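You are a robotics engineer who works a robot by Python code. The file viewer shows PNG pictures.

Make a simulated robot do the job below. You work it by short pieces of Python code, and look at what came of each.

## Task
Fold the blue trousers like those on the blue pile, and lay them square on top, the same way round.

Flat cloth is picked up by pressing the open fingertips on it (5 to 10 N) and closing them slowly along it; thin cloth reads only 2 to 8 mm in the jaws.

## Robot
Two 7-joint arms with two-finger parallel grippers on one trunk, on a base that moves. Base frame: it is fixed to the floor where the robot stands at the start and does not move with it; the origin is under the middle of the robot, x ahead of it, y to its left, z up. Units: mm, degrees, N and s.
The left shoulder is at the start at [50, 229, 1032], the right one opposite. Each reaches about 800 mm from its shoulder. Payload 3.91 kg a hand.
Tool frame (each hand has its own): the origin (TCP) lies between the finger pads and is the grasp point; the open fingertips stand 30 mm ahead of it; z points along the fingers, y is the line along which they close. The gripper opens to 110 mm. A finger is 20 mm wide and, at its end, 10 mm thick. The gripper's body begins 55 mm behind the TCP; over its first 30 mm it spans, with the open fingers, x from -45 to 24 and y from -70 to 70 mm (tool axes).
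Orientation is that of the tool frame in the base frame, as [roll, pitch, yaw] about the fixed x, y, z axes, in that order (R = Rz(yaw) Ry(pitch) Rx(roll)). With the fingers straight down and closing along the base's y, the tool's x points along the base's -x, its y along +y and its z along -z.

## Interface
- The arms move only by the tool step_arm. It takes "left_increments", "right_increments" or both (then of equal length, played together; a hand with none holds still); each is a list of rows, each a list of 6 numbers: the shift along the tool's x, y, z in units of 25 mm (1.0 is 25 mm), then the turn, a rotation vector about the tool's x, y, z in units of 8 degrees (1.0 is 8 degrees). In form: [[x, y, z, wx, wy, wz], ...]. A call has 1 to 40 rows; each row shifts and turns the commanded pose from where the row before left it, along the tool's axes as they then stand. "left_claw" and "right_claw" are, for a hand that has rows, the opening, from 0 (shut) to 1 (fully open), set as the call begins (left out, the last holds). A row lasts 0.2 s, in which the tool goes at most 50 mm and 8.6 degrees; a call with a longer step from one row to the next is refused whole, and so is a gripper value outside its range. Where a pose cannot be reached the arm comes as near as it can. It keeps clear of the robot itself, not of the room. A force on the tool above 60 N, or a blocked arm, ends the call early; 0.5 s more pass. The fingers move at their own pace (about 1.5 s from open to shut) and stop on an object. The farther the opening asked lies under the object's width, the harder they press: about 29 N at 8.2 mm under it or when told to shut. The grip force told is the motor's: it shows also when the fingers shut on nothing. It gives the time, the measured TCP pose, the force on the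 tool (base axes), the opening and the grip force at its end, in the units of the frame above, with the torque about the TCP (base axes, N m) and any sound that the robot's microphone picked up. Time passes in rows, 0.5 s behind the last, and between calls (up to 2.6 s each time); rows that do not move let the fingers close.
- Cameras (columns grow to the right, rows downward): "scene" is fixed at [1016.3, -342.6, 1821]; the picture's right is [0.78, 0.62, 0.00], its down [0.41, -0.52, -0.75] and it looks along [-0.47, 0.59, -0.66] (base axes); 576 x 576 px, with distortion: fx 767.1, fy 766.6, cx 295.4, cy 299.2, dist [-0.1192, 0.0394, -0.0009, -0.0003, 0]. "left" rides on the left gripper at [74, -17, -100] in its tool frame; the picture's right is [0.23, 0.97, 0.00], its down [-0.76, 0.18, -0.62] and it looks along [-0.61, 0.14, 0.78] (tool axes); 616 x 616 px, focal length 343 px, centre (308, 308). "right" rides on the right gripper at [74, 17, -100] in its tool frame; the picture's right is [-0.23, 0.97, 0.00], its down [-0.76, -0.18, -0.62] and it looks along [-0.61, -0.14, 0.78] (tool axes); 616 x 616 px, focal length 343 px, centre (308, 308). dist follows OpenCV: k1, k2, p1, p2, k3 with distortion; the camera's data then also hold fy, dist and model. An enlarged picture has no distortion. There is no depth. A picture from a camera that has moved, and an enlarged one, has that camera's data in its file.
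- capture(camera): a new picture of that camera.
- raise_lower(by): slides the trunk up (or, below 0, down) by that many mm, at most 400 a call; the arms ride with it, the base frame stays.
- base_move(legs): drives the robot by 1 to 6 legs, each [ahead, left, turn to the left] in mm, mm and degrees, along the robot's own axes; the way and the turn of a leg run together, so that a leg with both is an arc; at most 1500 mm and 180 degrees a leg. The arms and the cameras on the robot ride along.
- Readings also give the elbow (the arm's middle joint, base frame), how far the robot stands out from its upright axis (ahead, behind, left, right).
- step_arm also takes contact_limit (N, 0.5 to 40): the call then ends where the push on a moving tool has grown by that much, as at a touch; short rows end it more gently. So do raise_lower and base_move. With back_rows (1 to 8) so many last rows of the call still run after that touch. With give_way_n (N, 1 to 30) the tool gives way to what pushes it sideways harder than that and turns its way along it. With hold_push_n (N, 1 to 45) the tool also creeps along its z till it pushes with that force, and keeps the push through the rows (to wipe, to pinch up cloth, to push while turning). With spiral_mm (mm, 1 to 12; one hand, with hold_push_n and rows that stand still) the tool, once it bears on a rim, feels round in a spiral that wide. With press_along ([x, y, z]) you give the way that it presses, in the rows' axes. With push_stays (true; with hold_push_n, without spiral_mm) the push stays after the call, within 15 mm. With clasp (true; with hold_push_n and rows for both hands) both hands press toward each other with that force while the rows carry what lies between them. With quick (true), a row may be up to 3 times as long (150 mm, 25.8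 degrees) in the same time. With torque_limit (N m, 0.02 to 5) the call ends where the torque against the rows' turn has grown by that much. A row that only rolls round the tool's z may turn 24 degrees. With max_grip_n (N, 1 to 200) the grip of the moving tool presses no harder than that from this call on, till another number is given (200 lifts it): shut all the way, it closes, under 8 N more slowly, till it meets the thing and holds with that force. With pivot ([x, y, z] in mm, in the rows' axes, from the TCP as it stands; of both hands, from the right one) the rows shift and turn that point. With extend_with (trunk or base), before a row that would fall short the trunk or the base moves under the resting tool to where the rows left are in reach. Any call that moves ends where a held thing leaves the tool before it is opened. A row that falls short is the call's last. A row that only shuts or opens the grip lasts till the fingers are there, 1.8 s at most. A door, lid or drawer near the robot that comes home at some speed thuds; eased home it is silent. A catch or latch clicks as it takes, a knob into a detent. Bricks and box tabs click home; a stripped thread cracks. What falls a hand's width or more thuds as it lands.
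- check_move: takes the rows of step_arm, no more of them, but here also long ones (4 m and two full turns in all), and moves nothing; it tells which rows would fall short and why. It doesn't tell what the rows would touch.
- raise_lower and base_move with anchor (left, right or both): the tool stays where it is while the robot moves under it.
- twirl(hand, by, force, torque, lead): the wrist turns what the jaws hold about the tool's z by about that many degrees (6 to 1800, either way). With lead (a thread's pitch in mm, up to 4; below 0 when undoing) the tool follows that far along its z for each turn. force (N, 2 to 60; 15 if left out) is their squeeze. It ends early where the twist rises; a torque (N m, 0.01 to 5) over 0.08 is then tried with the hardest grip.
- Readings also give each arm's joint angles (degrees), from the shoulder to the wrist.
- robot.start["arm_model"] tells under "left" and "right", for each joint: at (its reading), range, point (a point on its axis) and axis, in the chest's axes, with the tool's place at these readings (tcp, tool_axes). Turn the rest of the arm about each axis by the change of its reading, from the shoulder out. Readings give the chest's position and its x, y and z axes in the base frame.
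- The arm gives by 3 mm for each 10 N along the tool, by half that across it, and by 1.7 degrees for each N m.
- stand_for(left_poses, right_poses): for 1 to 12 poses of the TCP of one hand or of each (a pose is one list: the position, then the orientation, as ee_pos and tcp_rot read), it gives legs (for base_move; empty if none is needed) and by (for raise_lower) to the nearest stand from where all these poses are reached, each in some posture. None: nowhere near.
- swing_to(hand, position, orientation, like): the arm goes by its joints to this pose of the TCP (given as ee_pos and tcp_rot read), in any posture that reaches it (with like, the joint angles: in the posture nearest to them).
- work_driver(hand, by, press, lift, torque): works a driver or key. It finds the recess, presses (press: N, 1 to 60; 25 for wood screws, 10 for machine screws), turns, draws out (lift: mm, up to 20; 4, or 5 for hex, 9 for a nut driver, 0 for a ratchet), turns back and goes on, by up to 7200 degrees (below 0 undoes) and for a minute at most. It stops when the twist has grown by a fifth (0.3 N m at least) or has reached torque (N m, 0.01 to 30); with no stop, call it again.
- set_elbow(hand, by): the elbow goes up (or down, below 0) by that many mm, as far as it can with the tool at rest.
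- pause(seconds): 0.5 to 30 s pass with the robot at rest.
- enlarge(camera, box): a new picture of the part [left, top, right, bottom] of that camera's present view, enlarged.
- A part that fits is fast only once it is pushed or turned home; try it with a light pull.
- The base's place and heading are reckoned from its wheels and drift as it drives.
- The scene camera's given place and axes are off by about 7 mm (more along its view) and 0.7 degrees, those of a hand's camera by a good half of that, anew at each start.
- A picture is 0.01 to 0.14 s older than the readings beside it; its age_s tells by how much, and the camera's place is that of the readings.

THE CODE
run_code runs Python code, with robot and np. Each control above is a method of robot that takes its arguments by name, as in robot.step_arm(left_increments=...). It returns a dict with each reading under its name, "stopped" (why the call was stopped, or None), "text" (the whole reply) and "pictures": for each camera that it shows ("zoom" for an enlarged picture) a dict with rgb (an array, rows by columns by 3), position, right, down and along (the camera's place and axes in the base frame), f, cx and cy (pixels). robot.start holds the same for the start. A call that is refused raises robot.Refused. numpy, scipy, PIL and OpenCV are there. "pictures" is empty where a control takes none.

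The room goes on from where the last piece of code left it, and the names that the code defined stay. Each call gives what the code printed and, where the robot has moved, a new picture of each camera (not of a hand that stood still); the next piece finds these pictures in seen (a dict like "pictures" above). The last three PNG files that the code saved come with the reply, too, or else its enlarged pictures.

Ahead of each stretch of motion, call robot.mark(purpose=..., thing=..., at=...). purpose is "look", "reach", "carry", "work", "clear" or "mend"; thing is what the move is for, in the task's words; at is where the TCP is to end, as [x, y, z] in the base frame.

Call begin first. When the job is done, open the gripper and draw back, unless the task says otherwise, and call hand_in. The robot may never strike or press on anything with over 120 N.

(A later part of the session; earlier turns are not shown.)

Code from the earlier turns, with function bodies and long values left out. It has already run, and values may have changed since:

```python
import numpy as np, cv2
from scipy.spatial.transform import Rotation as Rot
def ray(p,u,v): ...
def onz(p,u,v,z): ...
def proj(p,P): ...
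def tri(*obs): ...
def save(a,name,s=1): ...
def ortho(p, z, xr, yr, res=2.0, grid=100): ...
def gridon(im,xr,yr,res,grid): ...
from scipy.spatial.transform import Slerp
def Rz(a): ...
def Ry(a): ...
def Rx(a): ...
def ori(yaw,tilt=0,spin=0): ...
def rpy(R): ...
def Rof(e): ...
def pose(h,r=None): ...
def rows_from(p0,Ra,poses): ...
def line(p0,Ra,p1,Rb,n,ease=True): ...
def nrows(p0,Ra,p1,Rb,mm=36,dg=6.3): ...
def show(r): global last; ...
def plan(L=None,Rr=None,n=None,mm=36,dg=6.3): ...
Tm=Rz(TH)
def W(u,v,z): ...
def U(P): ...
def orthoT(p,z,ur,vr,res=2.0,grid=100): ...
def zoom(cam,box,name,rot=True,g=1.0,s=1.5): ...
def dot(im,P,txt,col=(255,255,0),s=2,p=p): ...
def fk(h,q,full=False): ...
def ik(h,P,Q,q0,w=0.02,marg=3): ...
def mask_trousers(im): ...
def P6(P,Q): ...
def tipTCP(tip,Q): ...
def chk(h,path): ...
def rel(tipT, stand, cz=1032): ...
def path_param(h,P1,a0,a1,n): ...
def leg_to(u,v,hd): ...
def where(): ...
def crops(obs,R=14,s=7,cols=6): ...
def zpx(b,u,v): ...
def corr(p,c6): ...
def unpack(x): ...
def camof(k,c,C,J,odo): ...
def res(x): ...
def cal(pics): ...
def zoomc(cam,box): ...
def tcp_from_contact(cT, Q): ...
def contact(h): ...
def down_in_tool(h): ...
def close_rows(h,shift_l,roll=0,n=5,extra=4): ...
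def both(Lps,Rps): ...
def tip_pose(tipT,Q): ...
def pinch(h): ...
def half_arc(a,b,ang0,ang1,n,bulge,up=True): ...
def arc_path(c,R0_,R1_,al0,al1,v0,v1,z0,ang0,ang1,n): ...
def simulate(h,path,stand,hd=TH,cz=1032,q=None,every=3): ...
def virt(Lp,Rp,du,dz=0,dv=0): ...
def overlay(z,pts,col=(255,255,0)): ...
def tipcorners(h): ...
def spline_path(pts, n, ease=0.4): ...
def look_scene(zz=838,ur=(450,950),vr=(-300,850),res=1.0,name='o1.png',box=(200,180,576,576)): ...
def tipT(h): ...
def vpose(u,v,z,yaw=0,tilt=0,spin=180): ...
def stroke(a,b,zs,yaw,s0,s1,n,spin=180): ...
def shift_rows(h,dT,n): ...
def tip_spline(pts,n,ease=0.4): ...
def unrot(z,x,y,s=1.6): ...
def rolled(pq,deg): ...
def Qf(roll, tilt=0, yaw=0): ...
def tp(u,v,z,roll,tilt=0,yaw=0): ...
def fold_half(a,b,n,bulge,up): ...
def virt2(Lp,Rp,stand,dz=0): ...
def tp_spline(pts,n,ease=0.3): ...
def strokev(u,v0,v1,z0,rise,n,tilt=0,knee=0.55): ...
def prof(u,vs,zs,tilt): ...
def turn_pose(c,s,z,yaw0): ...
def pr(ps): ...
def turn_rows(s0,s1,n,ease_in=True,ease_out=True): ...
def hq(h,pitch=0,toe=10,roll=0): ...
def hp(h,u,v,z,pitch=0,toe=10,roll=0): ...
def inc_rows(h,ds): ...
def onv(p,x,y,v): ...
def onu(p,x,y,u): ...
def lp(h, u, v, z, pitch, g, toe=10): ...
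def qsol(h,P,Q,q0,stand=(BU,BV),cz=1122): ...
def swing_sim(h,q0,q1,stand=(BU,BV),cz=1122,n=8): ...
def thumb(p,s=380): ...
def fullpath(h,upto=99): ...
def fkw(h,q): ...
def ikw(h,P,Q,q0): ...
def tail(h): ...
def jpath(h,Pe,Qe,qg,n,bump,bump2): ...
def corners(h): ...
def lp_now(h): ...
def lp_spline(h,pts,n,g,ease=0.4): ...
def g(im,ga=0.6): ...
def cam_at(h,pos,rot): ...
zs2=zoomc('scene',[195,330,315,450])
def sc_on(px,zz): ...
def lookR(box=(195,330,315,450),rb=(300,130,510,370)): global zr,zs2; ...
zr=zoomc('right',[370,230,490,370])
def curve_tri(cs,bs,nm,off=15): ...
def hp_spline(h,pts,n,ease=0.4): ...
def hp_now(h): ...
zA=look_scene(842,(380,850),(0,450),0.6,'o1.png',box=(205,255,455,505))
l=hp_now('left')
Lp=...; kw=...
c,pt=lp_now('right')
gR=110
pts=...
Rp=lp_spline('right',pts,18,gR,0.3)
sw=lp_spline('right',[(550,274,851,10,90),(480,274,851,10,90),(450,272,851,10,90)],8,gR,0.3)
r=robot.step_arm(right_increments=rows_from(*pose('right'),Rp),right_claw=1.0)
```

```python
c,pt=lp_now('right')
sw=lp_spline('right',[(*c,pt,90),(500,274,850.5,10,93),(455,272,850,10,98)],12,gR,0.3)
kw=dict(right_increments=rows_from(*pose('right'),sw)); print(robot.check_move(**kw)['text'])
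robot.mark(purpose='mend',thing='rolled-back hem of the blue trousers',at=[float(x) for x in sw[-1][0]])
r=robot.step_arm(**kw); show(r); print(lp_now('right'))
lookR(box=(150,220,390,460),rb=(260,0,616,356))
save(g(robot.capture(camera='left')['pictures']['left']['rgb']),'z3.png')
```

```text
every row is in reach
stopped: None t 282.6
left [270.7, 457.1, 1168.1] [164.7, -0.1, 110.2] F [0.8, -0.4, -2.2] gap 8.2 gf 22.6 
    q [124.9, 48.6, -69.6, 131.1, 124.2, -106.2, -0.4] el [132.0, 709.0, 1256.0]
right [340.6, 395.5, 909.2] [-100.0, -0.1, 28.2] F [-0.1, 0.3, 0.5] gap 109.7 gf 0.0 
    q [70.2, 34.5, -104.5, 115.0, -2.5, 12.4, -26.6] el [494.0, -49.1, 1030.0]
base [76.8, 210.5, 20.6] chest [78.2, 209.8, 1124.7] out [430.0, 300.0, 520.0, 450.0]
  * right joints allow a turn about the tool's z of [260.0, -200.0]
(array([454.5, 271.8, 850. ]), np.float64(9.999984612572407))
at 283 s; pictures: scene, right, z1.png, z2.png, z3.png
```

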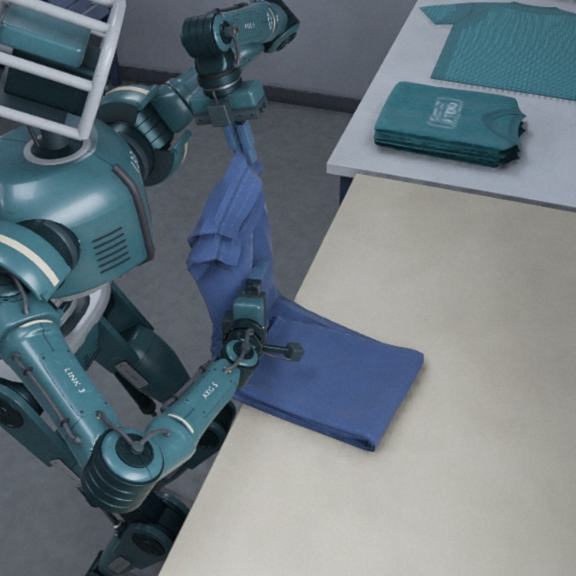

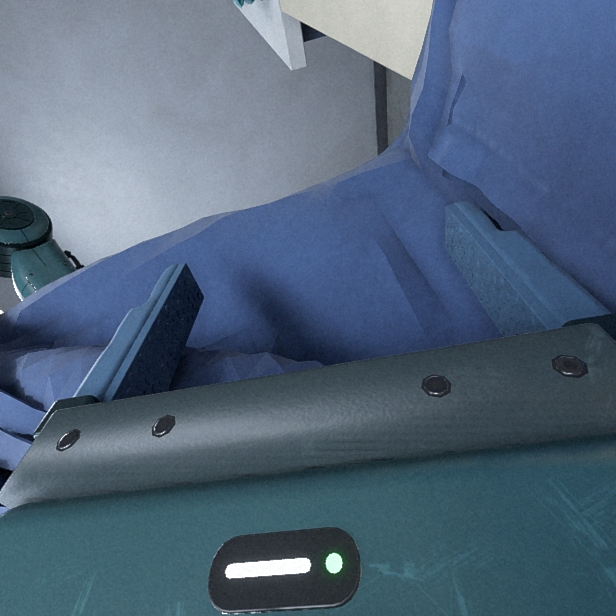

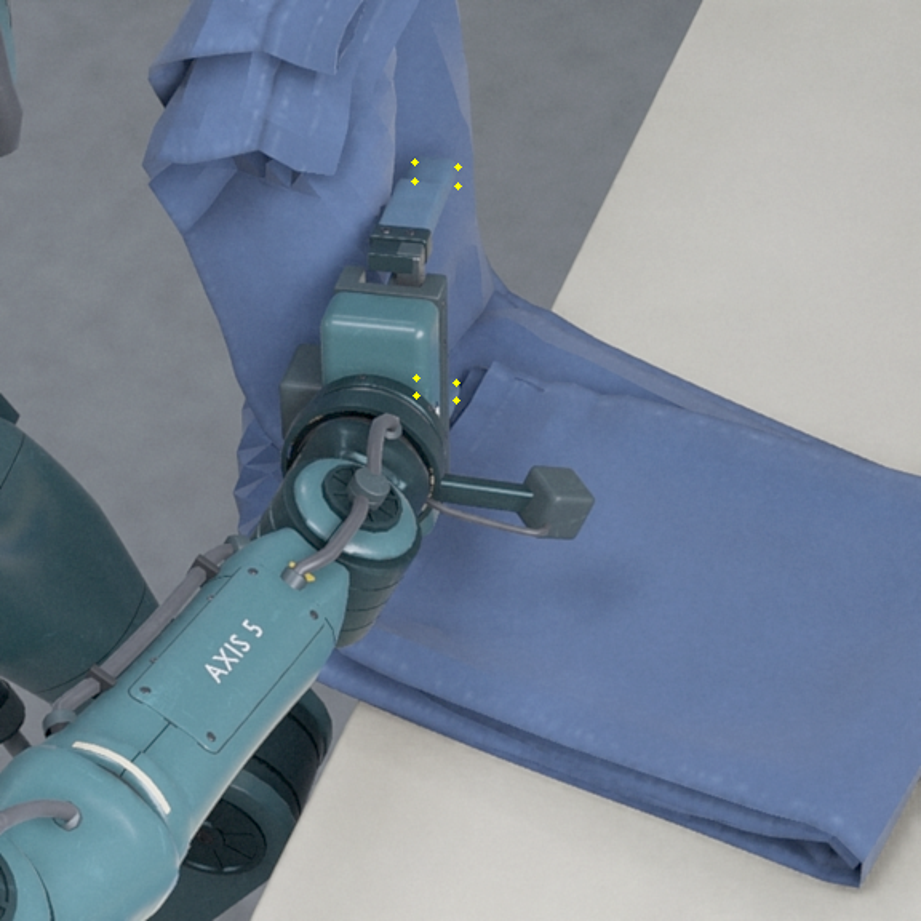

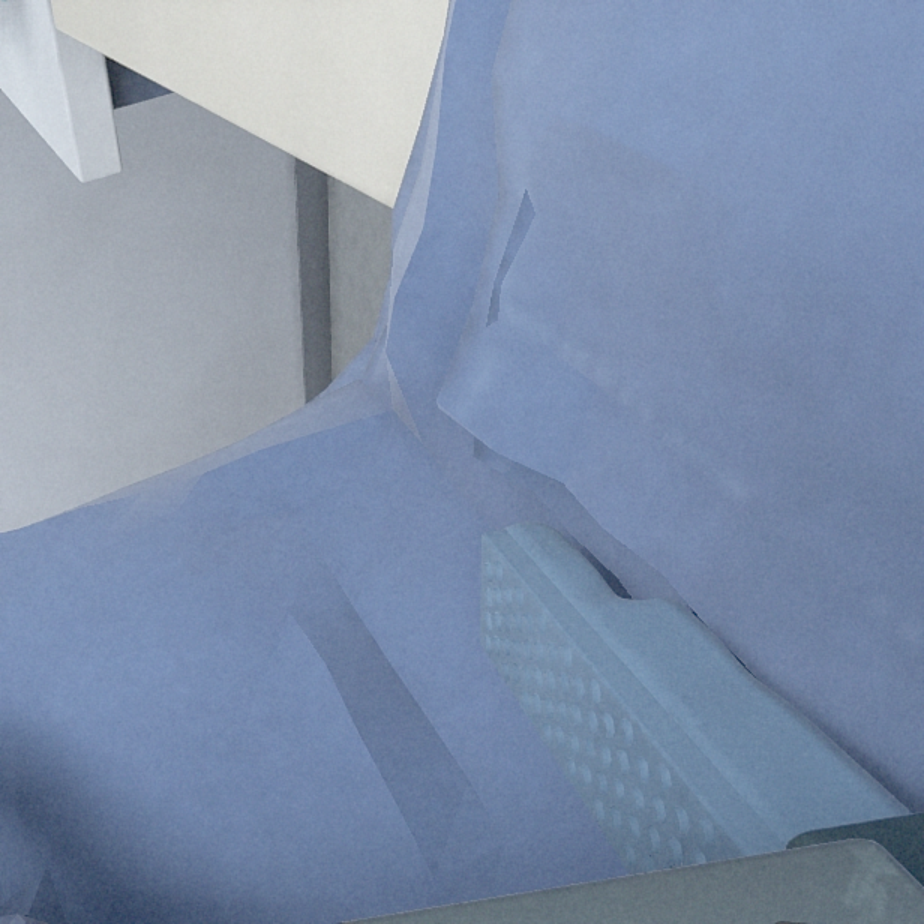

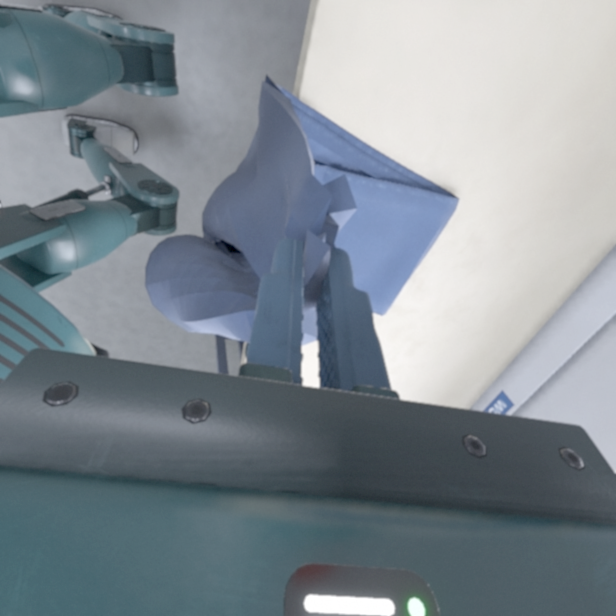

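```python
c,pt=lp_now('right')
sw=lp_spline('right',[(*c,pt,98),(456,240,854,10,97),(456,190,853,10,94),(457,145,853,10,90)],10,gR,0.3)
kw=dict(right_increments=rows_from(*pose('right'),sw)); print(robot.check_move(**kw)['text'])
robot.mark(purpose='mend',thing='hem of the blue trousers',at=[float(x) for x in sw[-1][0]])
r=robot.step_arm(**kw); show(r); print(lp_now('right'))
lookR(box=(150,220,430,500),rb=(260,0,616,356))
```

```text
every row is in reach
stopped: None t 285.4
left [270.6, 457.0, 1168.6] [164.7, -0.1, 110.2] F [0.9, -0.4, -2.1] gap 8.2 gf 23.2 
    q [124.9, 48.5, -69.6, 131.2, 124.1, -106.2, -0.3] el [132.1, 708.9, 1257.1]
right [385.0, 277.2, 912.4] [-100.1, 0.0, 20.5] F [-0.8, 0.3, 0.1] gap 109.7 gf 0.1 
    q [69.3, 60.4, -105.9, 125.1, -1.8, 20.5, -32.7] el [443.0, -175.8, 1059.9]
base [76.8, 210.5, 20.6] chest [78.2, 209.9, 1125.6] out [410.0, 300.0, 520.0, 550.0]
  * right joints allow a turn about the tool's z of [250.0, -200.0]
(array([457.4, 145.5, 853.1]), np.float64(10.09999999999999))
at 286 s; pictures: scene, right, z1.png, z2.png
```

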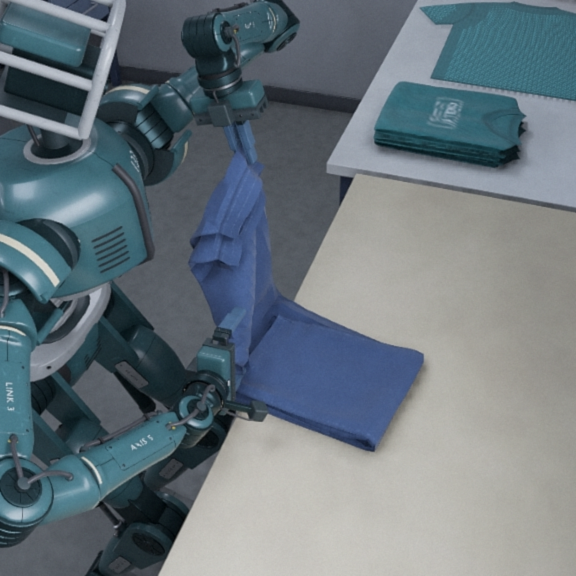

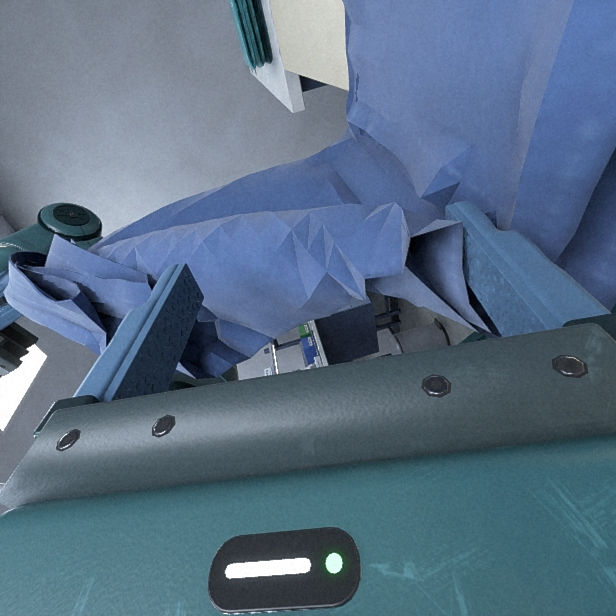

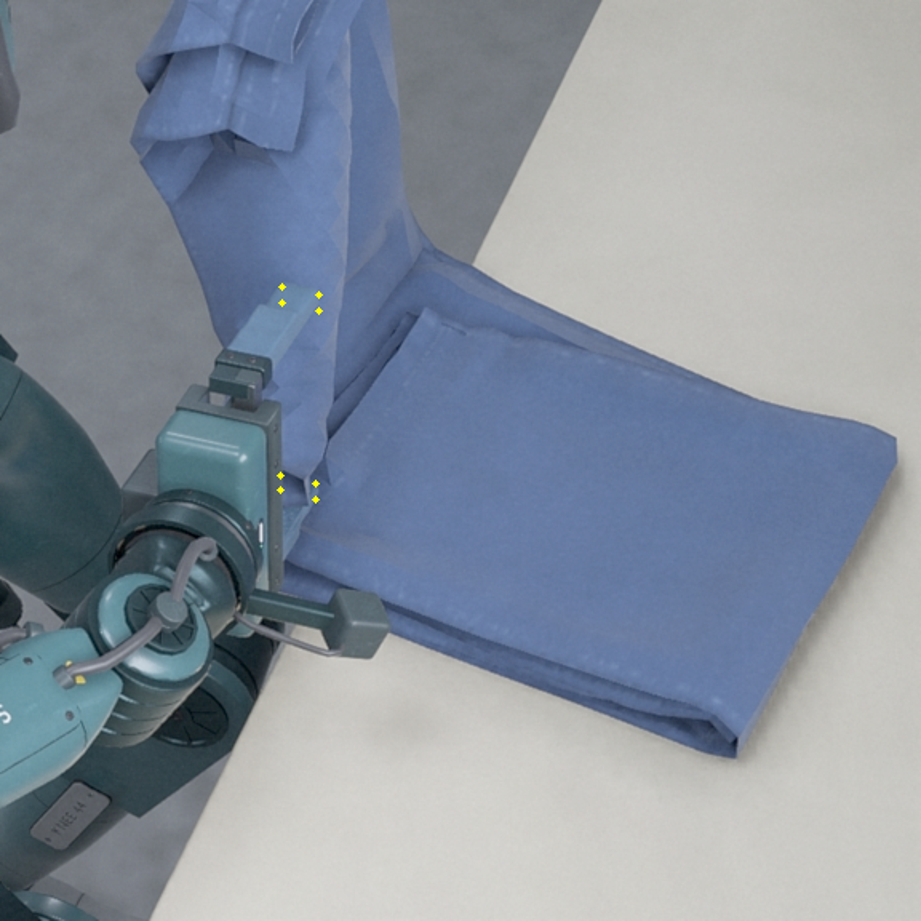

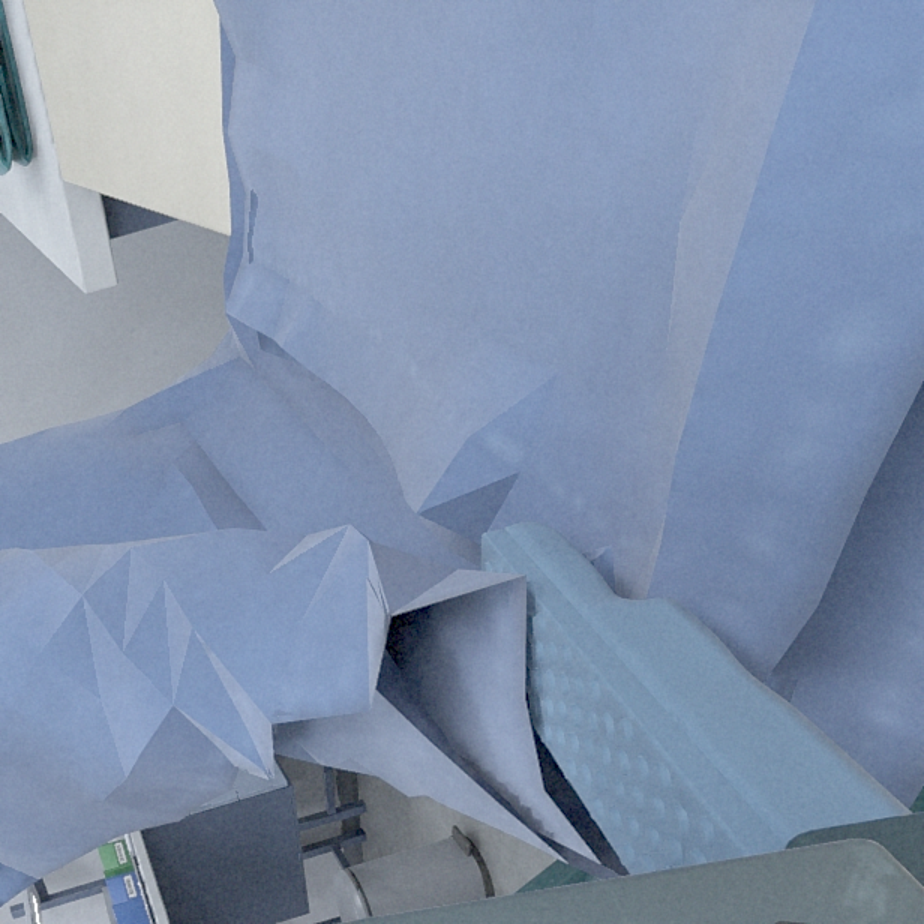

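```python
zs5=zoomc('scene',[110,110,400,400]); save(255*(zs5['rgb']/255)**0.55,'z1.png',1.6)
zl=zoomc('left',[110,60,410,360]); save(255*(zl['rgb']/255)**0.55,'z2.png',1.4)
zr=zoomc('right',[0,130,300,430]); save(255*(zr['rgb']/255)**0.55,'z3.png',1.4)
```

```text
at 286 s; pictures: z1.png, z2.png, z3.png
```

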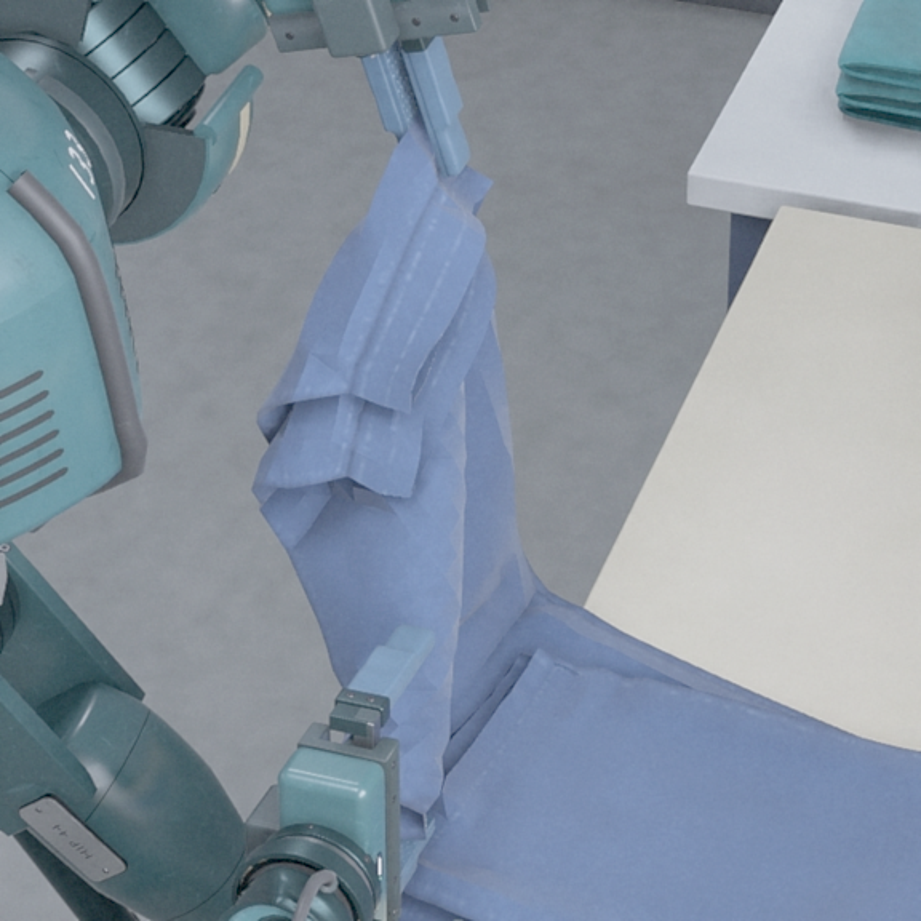

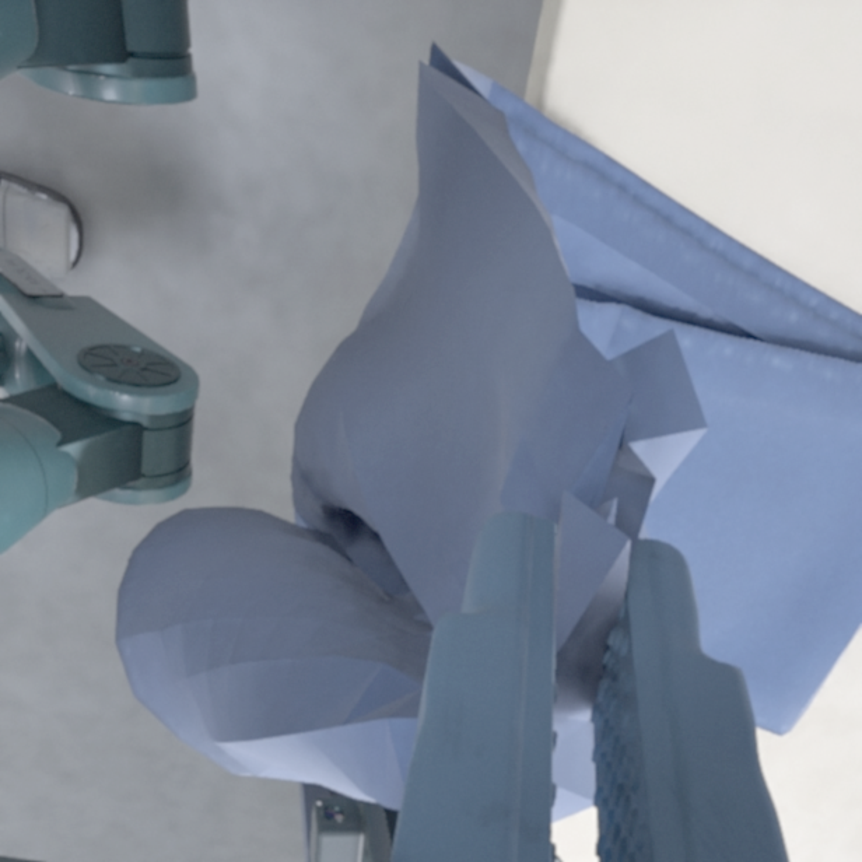

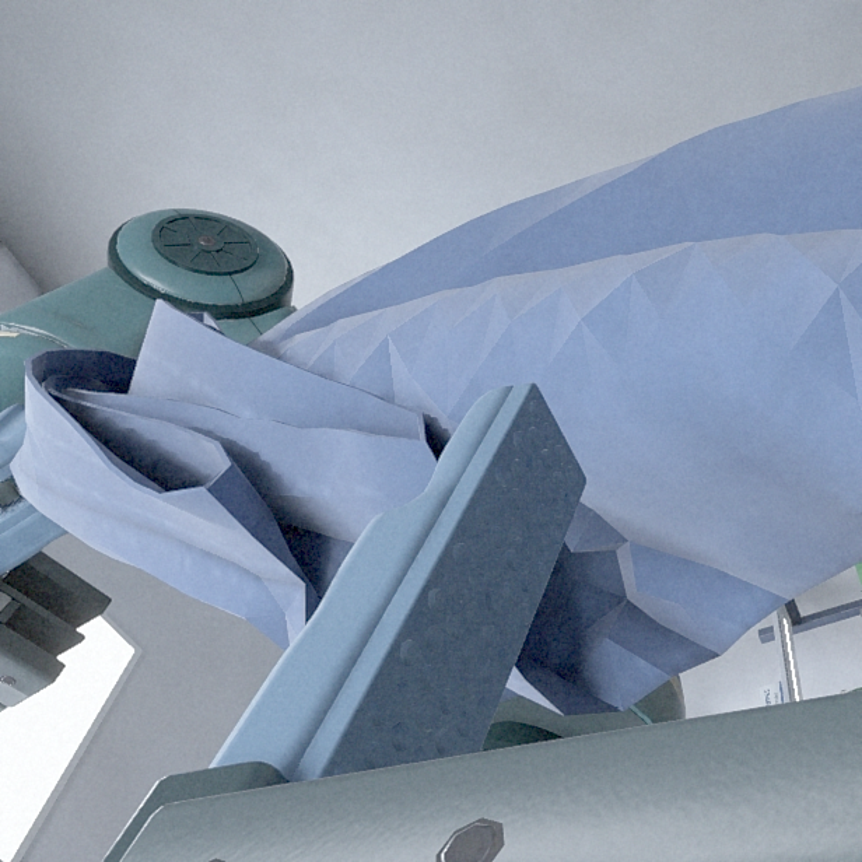

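```python
zC=zoomc('scene',[205,255,455,505])
a=orthoT(zA,842,(380,850),(0,450),0.6,50); b=orthoT(zC,842,(380,850),(0,450),0.6,50)
save(g(np.hstack([a,b]),0.75),'o1.png')
```

```text
at 286 s; pictures: o1.png
```

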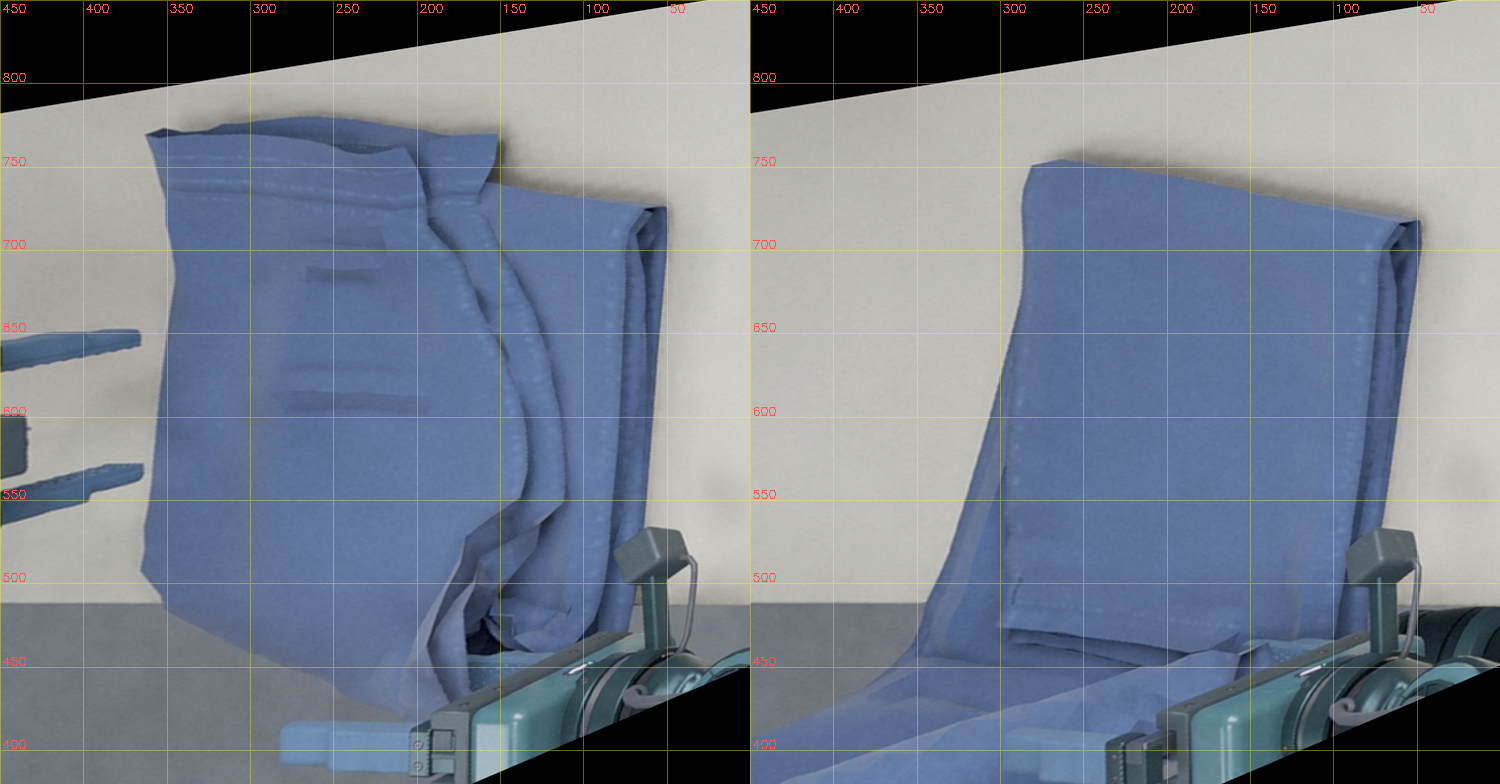

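```python
l=hp_now('left')
Lp=hp_spline('left',[l,(490,333,1131,72,-10),(555,330,1104,70,-15),(605,326,1068,72,-8)],10,0.4)
kw=dict(left_increments=rows_from(*pose('left'),Lp)); c=robot.check_move(**kw)['text']; print(c)
if c.startswith('every'):
    robot.mark(purpose='work',thing='waist part of the blue trousers (fold it back over)',at=[float(x) for x in hp('left',702,322,838,90,0)[0]])
    r=robot.step_arm(**kw); show(r); print(hp_now('left'))
    lookR(box=(180,190,460,470),rb=(200,0,616,416))
```

```text
every row is in reach
stopped: None t 288.0
left [444.8, 512.3, 1096.4] [162.0, 0.3, 118.5] F [0.5, -0.7, -1.9] gap 8.2 gf 23.3 
    q [113.8, 41.4, -89.6, 109.9, 94.9, -94.7, -13.7] el [188.0, 699.0, 1223.1]
right [384.8, 276.9, 912.5] [-100.2, 0.0, 20.5] F [-0.4, 0.3, 0.2] gap 109.7 gf 0.1 
    q [69.6, 60.6, -106.0, 125.4, -1.8, 20.5, -32.4] el [443.0, -175.8, 1059.9]
base [76.8, 210.5, 20.6] chest [78.1, 209.6, 1123.9] out [490.0, 300.0, 480.0, 560.0]
  * left joints allow a turn about the tool's z of [150.0, -180.0]
(np.float64(604.6755621864505), np.float64(326.28304227324435), np.float64(1067.8686956165675), np.float64(71.99976917493657), np.float64(-8.099999999999998))
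at 288 s; pictures: scene, left, z1.png, z2.png
```

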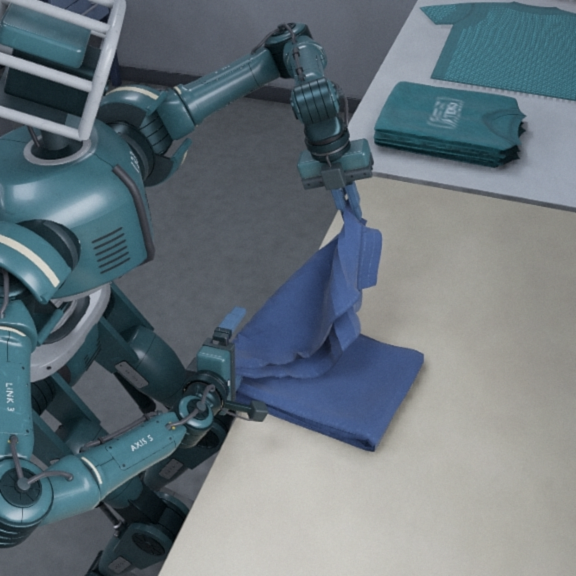

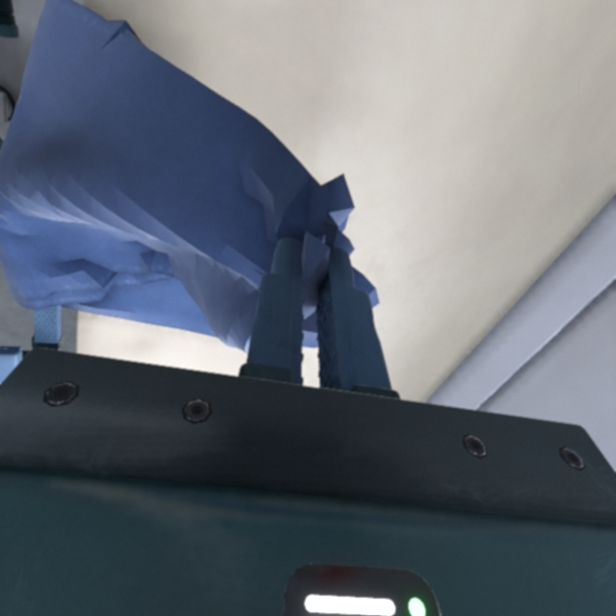

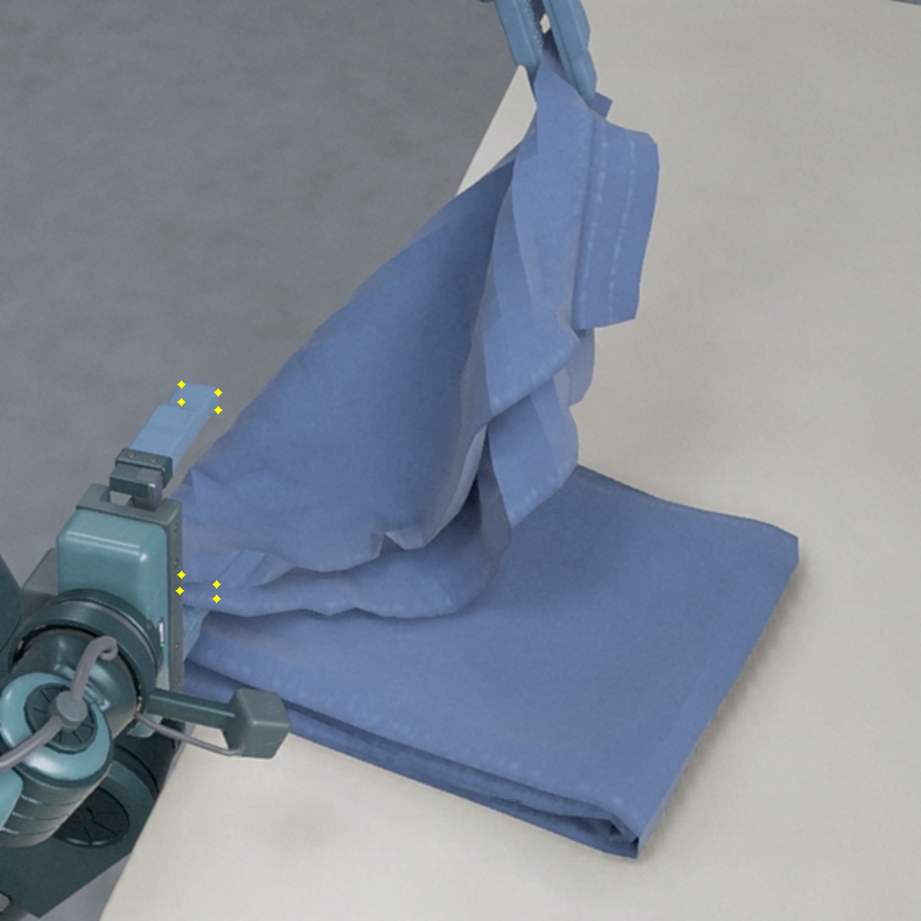

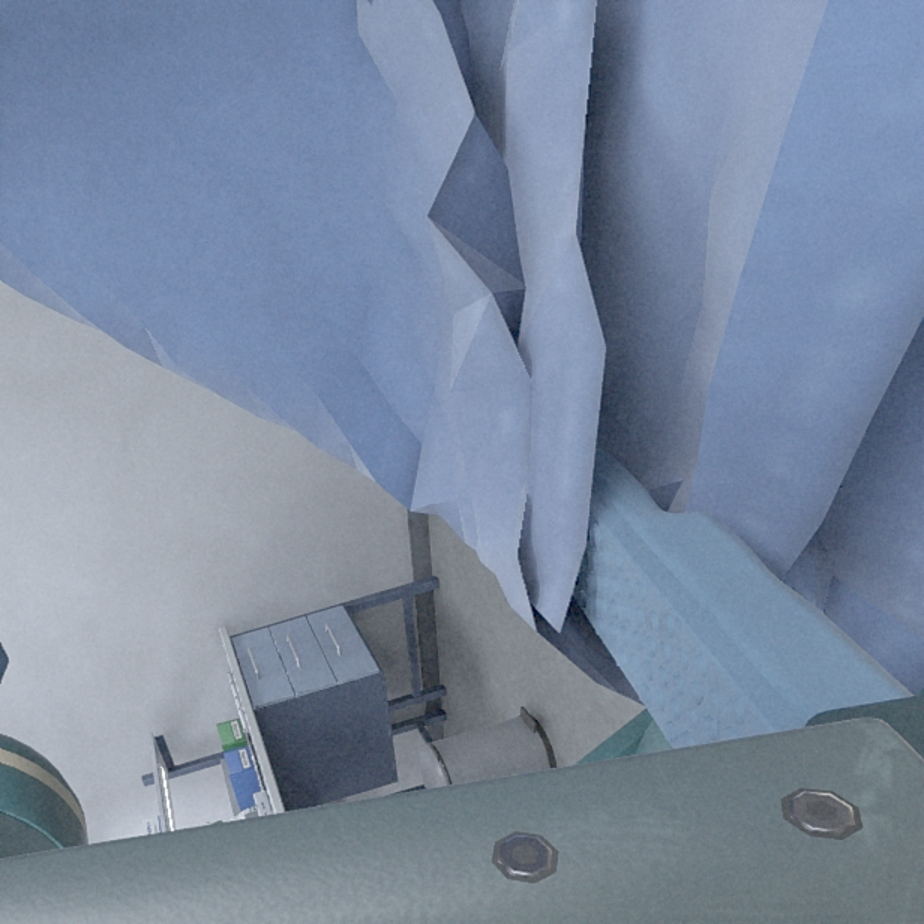

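```python
l=hp_now('left')
Lp=hp_spline('left',[l,(625,280,1035,78,-10),(640,243,990,84,-10),(668,272,925,88,-6),(692,308,868,90,-2),(702,323,842,90,0)],18,0.3)
kw=dict(left_increments=rows_from(*pose('left'),Lp)); c=robot.check_move(**kw)['text']; print(c)
if c.startswith('every'):
    r=robot.step_arm(**kw); show(r); print(hp_now('left'))
    lookR(box=(190,230,470,510),rb=(200,0,616,416))
```

```text
every row is in reach
stopped: None t 294.1
left [545.1, 547.4, 872.9] [-180.0, -0.1, 110.5] F [0.2, -1.3, 1.5] gap 8.0 gf 22.9 
    q [89.0, 26.7, -99.7, 72.7, 92.1, -80.1, -44.1] el [270.0, 656.0, 1114.0]
right [384.6, 276.8, 912.8] [-100.1, -0.1, 20.5] F [-0.8, 0.4, 0.5] gap 109.7 gf 0.2 
    q [70.0, 60.7, -106.1, 125.6, -1.8, 20.4, -32.1] el [443.0, -176.9, 1058.9]
base [76.8, 210.5, 20.6] chest [78.0, 209.4, 1122.5] out [610.0, 300.0, 420.0, 560.0]
  * left joints allow a turn about the tool's z of [120.0, -210.0]
(np.float64(701.7206597908586), np.float64(323.1138978239683), np.float64(842.9000456926012), np.float64(90.00000000000001), np.float64(-0.09999999999998593))
at 294 s; pictures: scene, left, z1.png, z2.png
```

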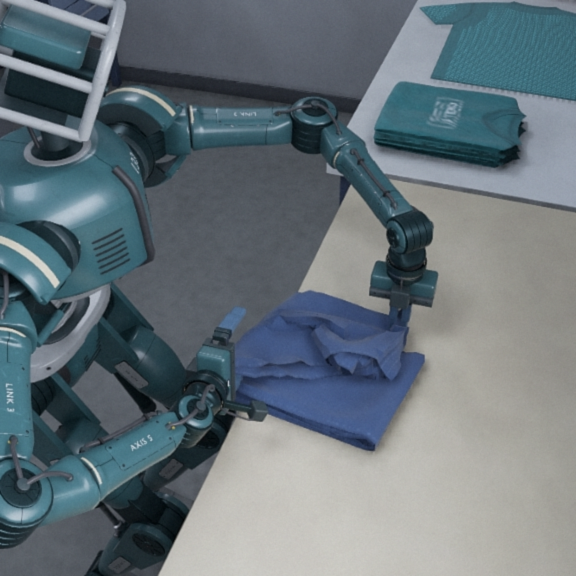

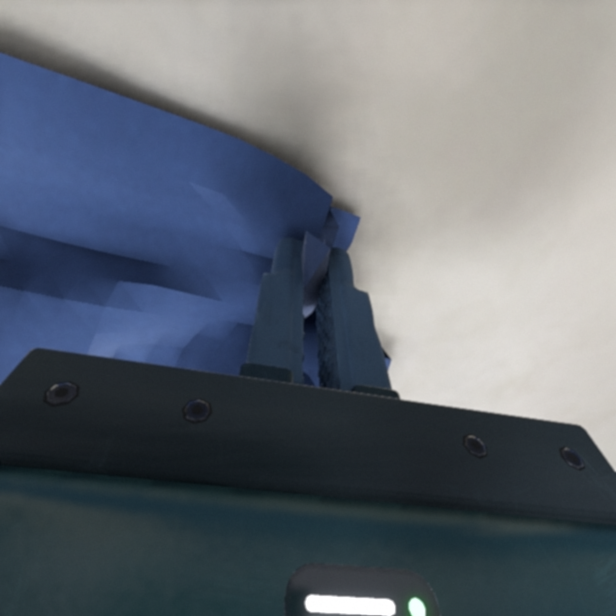

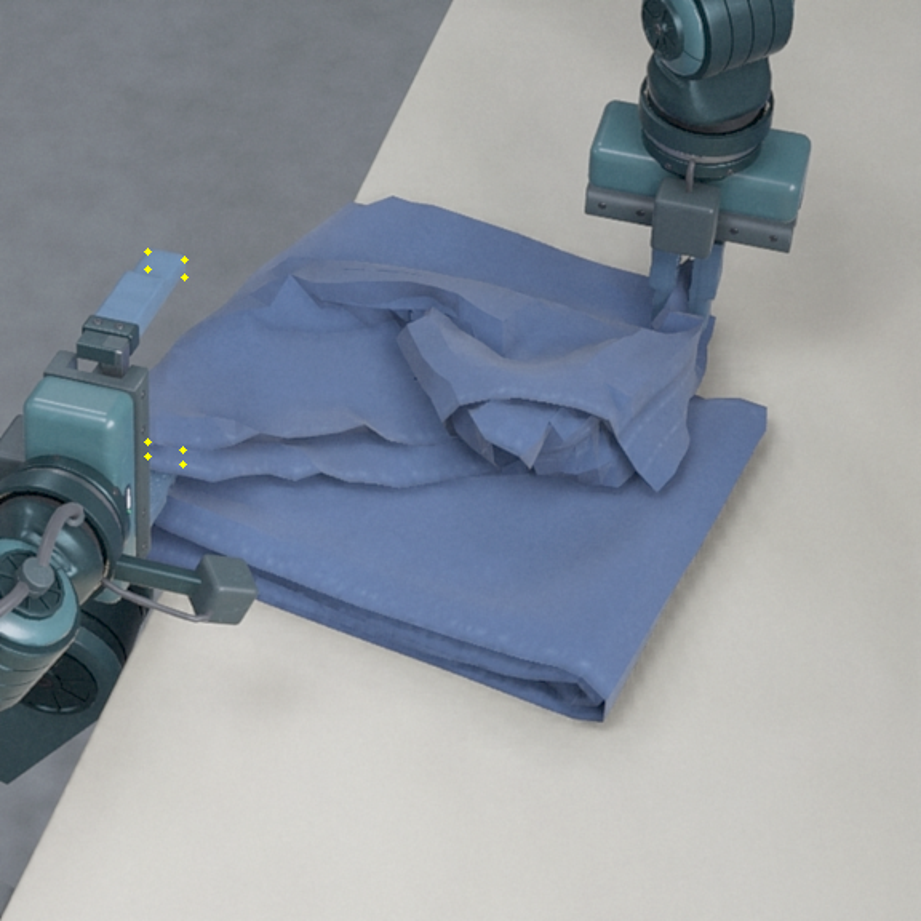

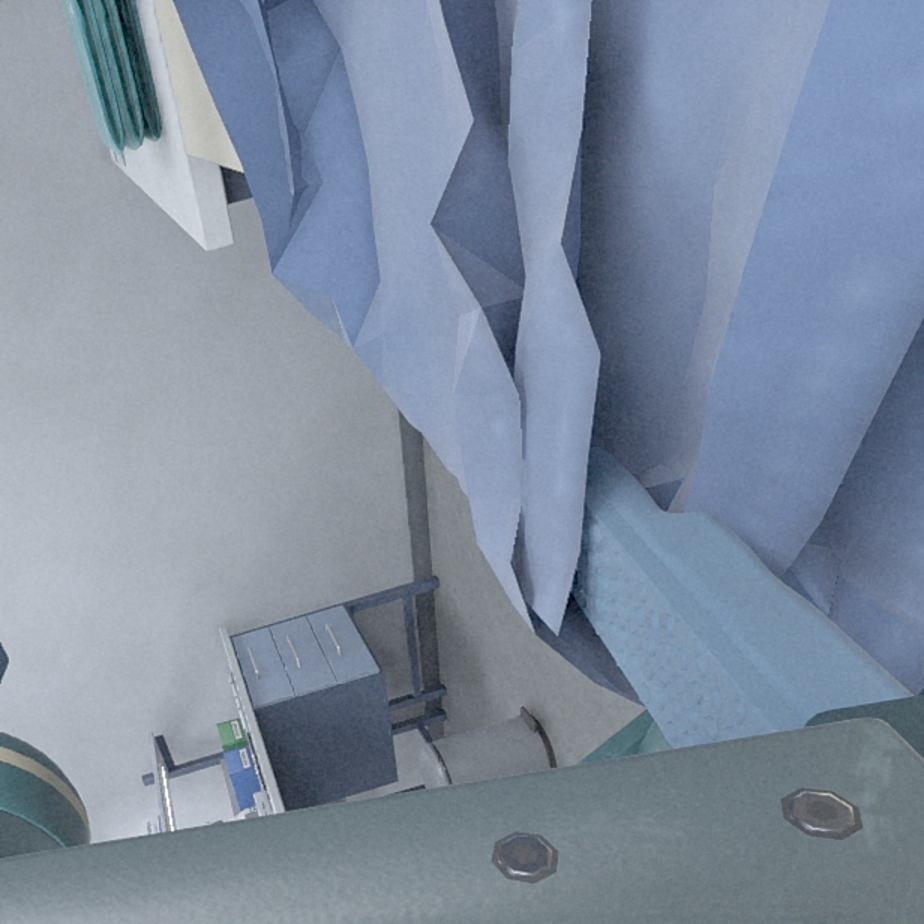

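```python
zs5=zoomc('scene',[300,290,430,420]); save(255*(zs5['rgb']/255)**0.55,'z1.png',1.6)
save(g(orthoT(zs2,855,(420,800),(30,400),0.4,50),0.7),'o1.png')
zr=zoomc('right',[220,0,520,200]); save(255*(zr['rgb']/255)**0.55,'z3.png',1.4)
```

```text
at 294 s; pictures: z1.png, o1.png, z3.png
```

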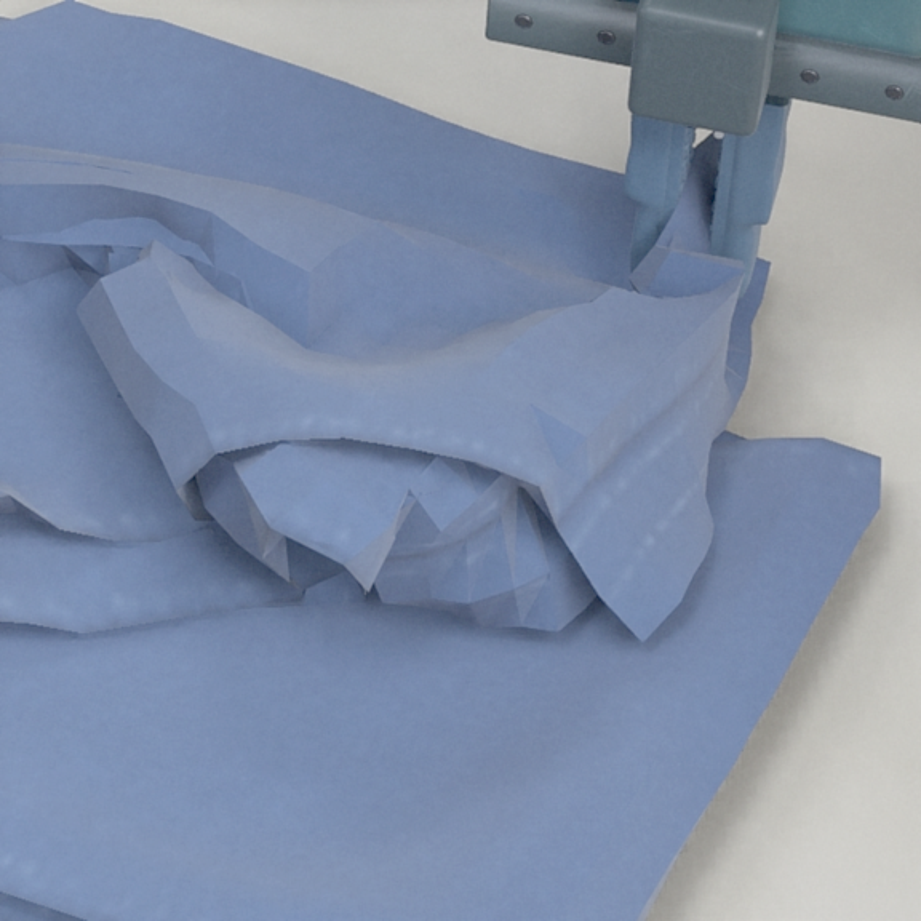

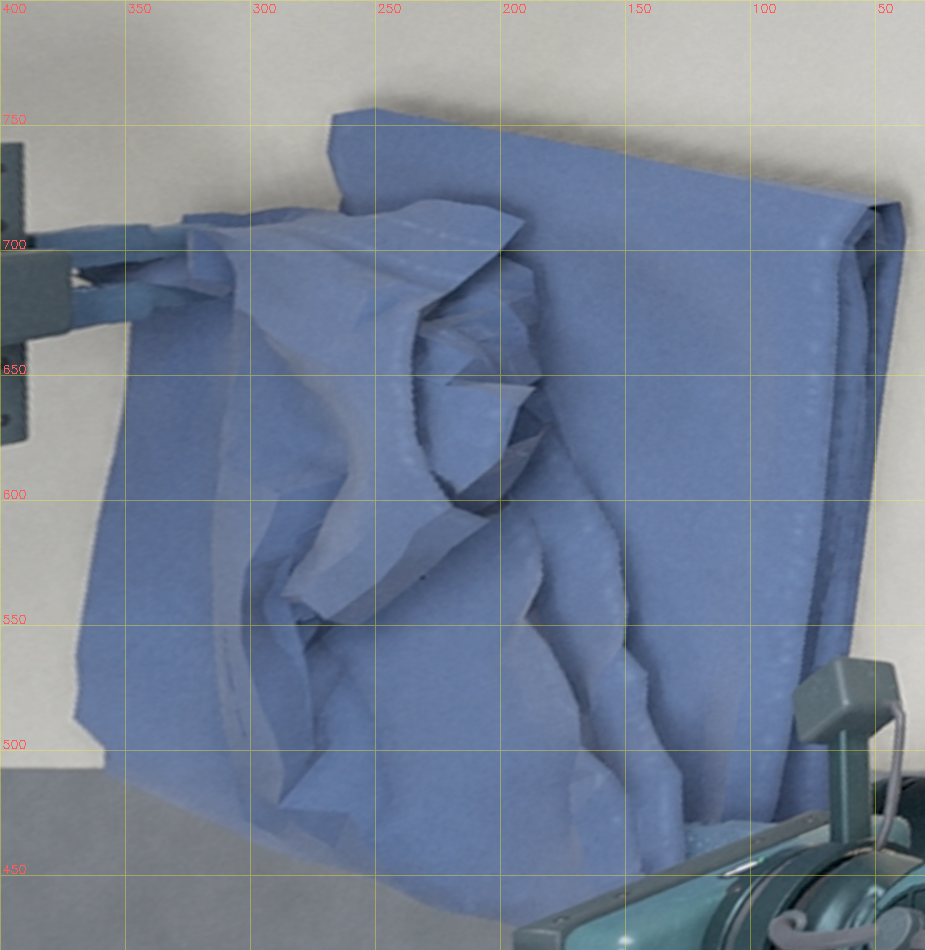

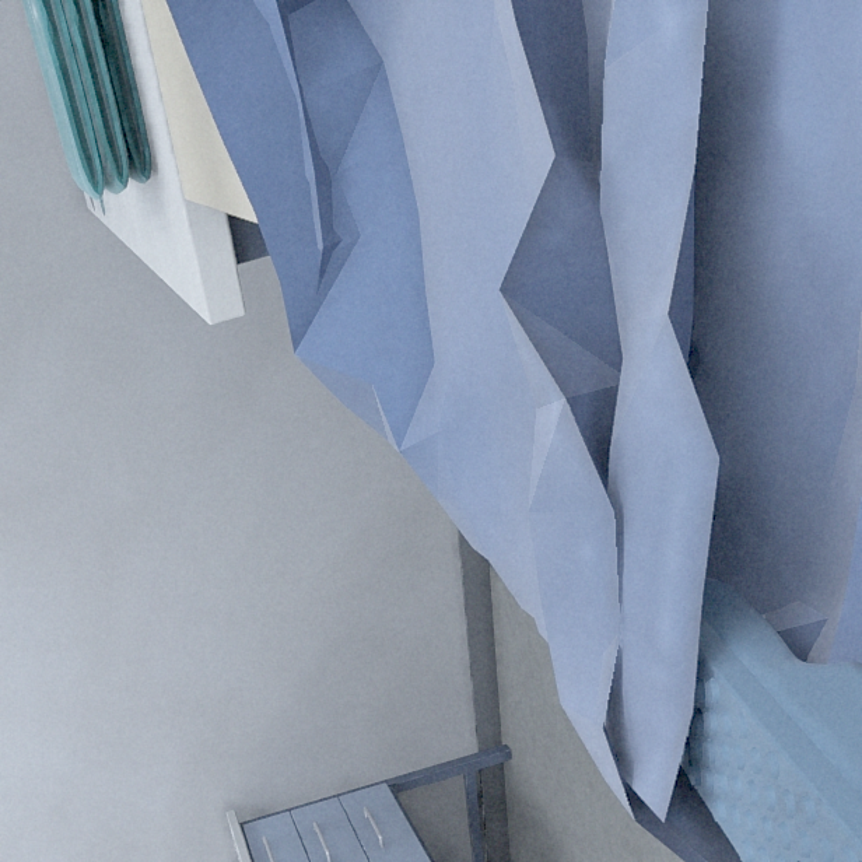

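```python
def tq(h,pitch,toe,side):
    # side>0: fingers lean inward (toward the other hand)
    sg=1 if h=='left' else -1
    return Rot.from_rotvec(W(1,0,0)*np.radians(-sg*side)).as_matrix()@hq(h,pitch,toe)
def tpz(h,u,v,z,pitch,toe,side):
    Q=tq(h,pitch,toe,side); return (W(u,v,z)-30*Q[:,2],Q)
print(Tm.T@tq('right',90,0,20)[:,2])
def via_path(P0,Q0,tips,Q1,n,r0=0.0,r1=1.0,ease=0.3):
    from scipy.interpolate import PchipInterpolator
    A=np.array([U(P0+30*Q0[:,2])]+list(tips),float); d=np.r_[0,np.cumsum(np.linalg.norm(np.diff(A,axis=0),axis=1))]
    f=PchipInterpolator(d/d[-1],A); sl=Slerp([0,1],Rot.from_matrix([Q0,Q1])); out=[]
    for t in np.arange(1,n+1)/n:
        s=(1-ease)*t+ease*(3*t*t-2*t**3); k=np.clip((s-r0)/(r1-r0),0,1); k=0.6*k+0.4*(3*k*k-2*k**3)
        Q=sl(float(np.clip(k,0,1))).as_matrix(); out.append((W(*f(s))-30*Q[:,2],Q))
    return out
t0=tipT('right'); print(t0)
Rp=via_path(*pose('right'),[(457,85,909),(480,65,935),(570,95,950),(660,165,940),(686,200,915)],tq('right',90,0,20),27,0.12,1.0)
for P,Q in Rp[1::2]: print(U(P+30*Q[:,2]),'fingers',U(P+Q@np.array([0,45,30.])),U(P+Q@np.array([0,-45,30.])),'cam',U(P+Q@np.array([74,17,-100.])))
Rq=[tpz('right',688,218,852,90,0,20),tpz('right',630,222,1030,75,0,20),tpz('right',700,225,850,90,0,20)]
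Lq=[pose('left')]*(len(Rp)+1)+[hp('left',635,325,1030,75,0),hp('left',702,323,842,90,0)]
kw=both(Lq,Rp+Rq); print(max(np.linalg.norm(r_[3:])*8 for r_ in kw['right_increments'][:27]))
print(robot.check_move(**kw)['text'])
```

```text
[ 0.   0.3 -0.9]
[456.9 154.9 907.5]
[456.9 129.1 907.7] fingers [457.  121.2 863.4] [456.8 137.  952. ] cam [531.1  -1.7 913.8]
[457.  104.4 908.1] fingers [457.   96.5 863.8] [456.9 112.3 952.4] cam [531.  -26.5 914.3]
[457.1  83.8 909.2] fingers [453.4  74.  865.4] [460.7  93.7 953. ] cam [523.7 -51.  916.6]
[472.9  66.8 929.8] fingers [464.2  54.7 887.3] [481.5  78.8 972.3] cam [529.3 -72.4 939.8]
[496.4  67.1 940.3] fingers [481.7  53.1 900.1] [511.2  81.2 980.4] cam [540.5 -76.1 955.2]
[526.8  76.5 946.4] fingers [505.3  61.1 909.9] [548.2  91.8 982.8] cam [557.1 -69.3 968.9]
[558.4  89.6 949.7] fingers [530.3  74.1 918.2] [586.6 105.1 981.2] cam [575.2 -56.4 982.4]
[586.  103.6 949.7] fingers [551.9  89.2 924.2] [620.2 118.1 975.3] cam [590.8 -40.  994.5]
[612.1 121.4 948. ] fingers [573.3 109.2 928.7] [650.9 133.6 967.3] cam [ 607.4  -17.6 1005.6]
[635.6 140.9 945.1] fingers [593.6 131.7 931.7] [677.6 150.2 958.4] cam [ 624.5    8.  1014.8]
[655.1 159.8 941.2] fingers [611.3 153.7 933.1] [698.9 165.9 949.4] cam [ 640.3   33.3 1021.5]
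[670.1 176.9 934.2] fingers [625.4 173.6 930.1] [714.8 180.1 938.3] cam [ 653.7   56.2 1022.8]
[681.5 192.8 921.3] fingers [636.5 191.8 920.2] [726.4 193.7 922.5] cam [ 664.5   76.9 1015.9]
6.051616394750075
every row is in reach
at 294 s; pictures: scene
```

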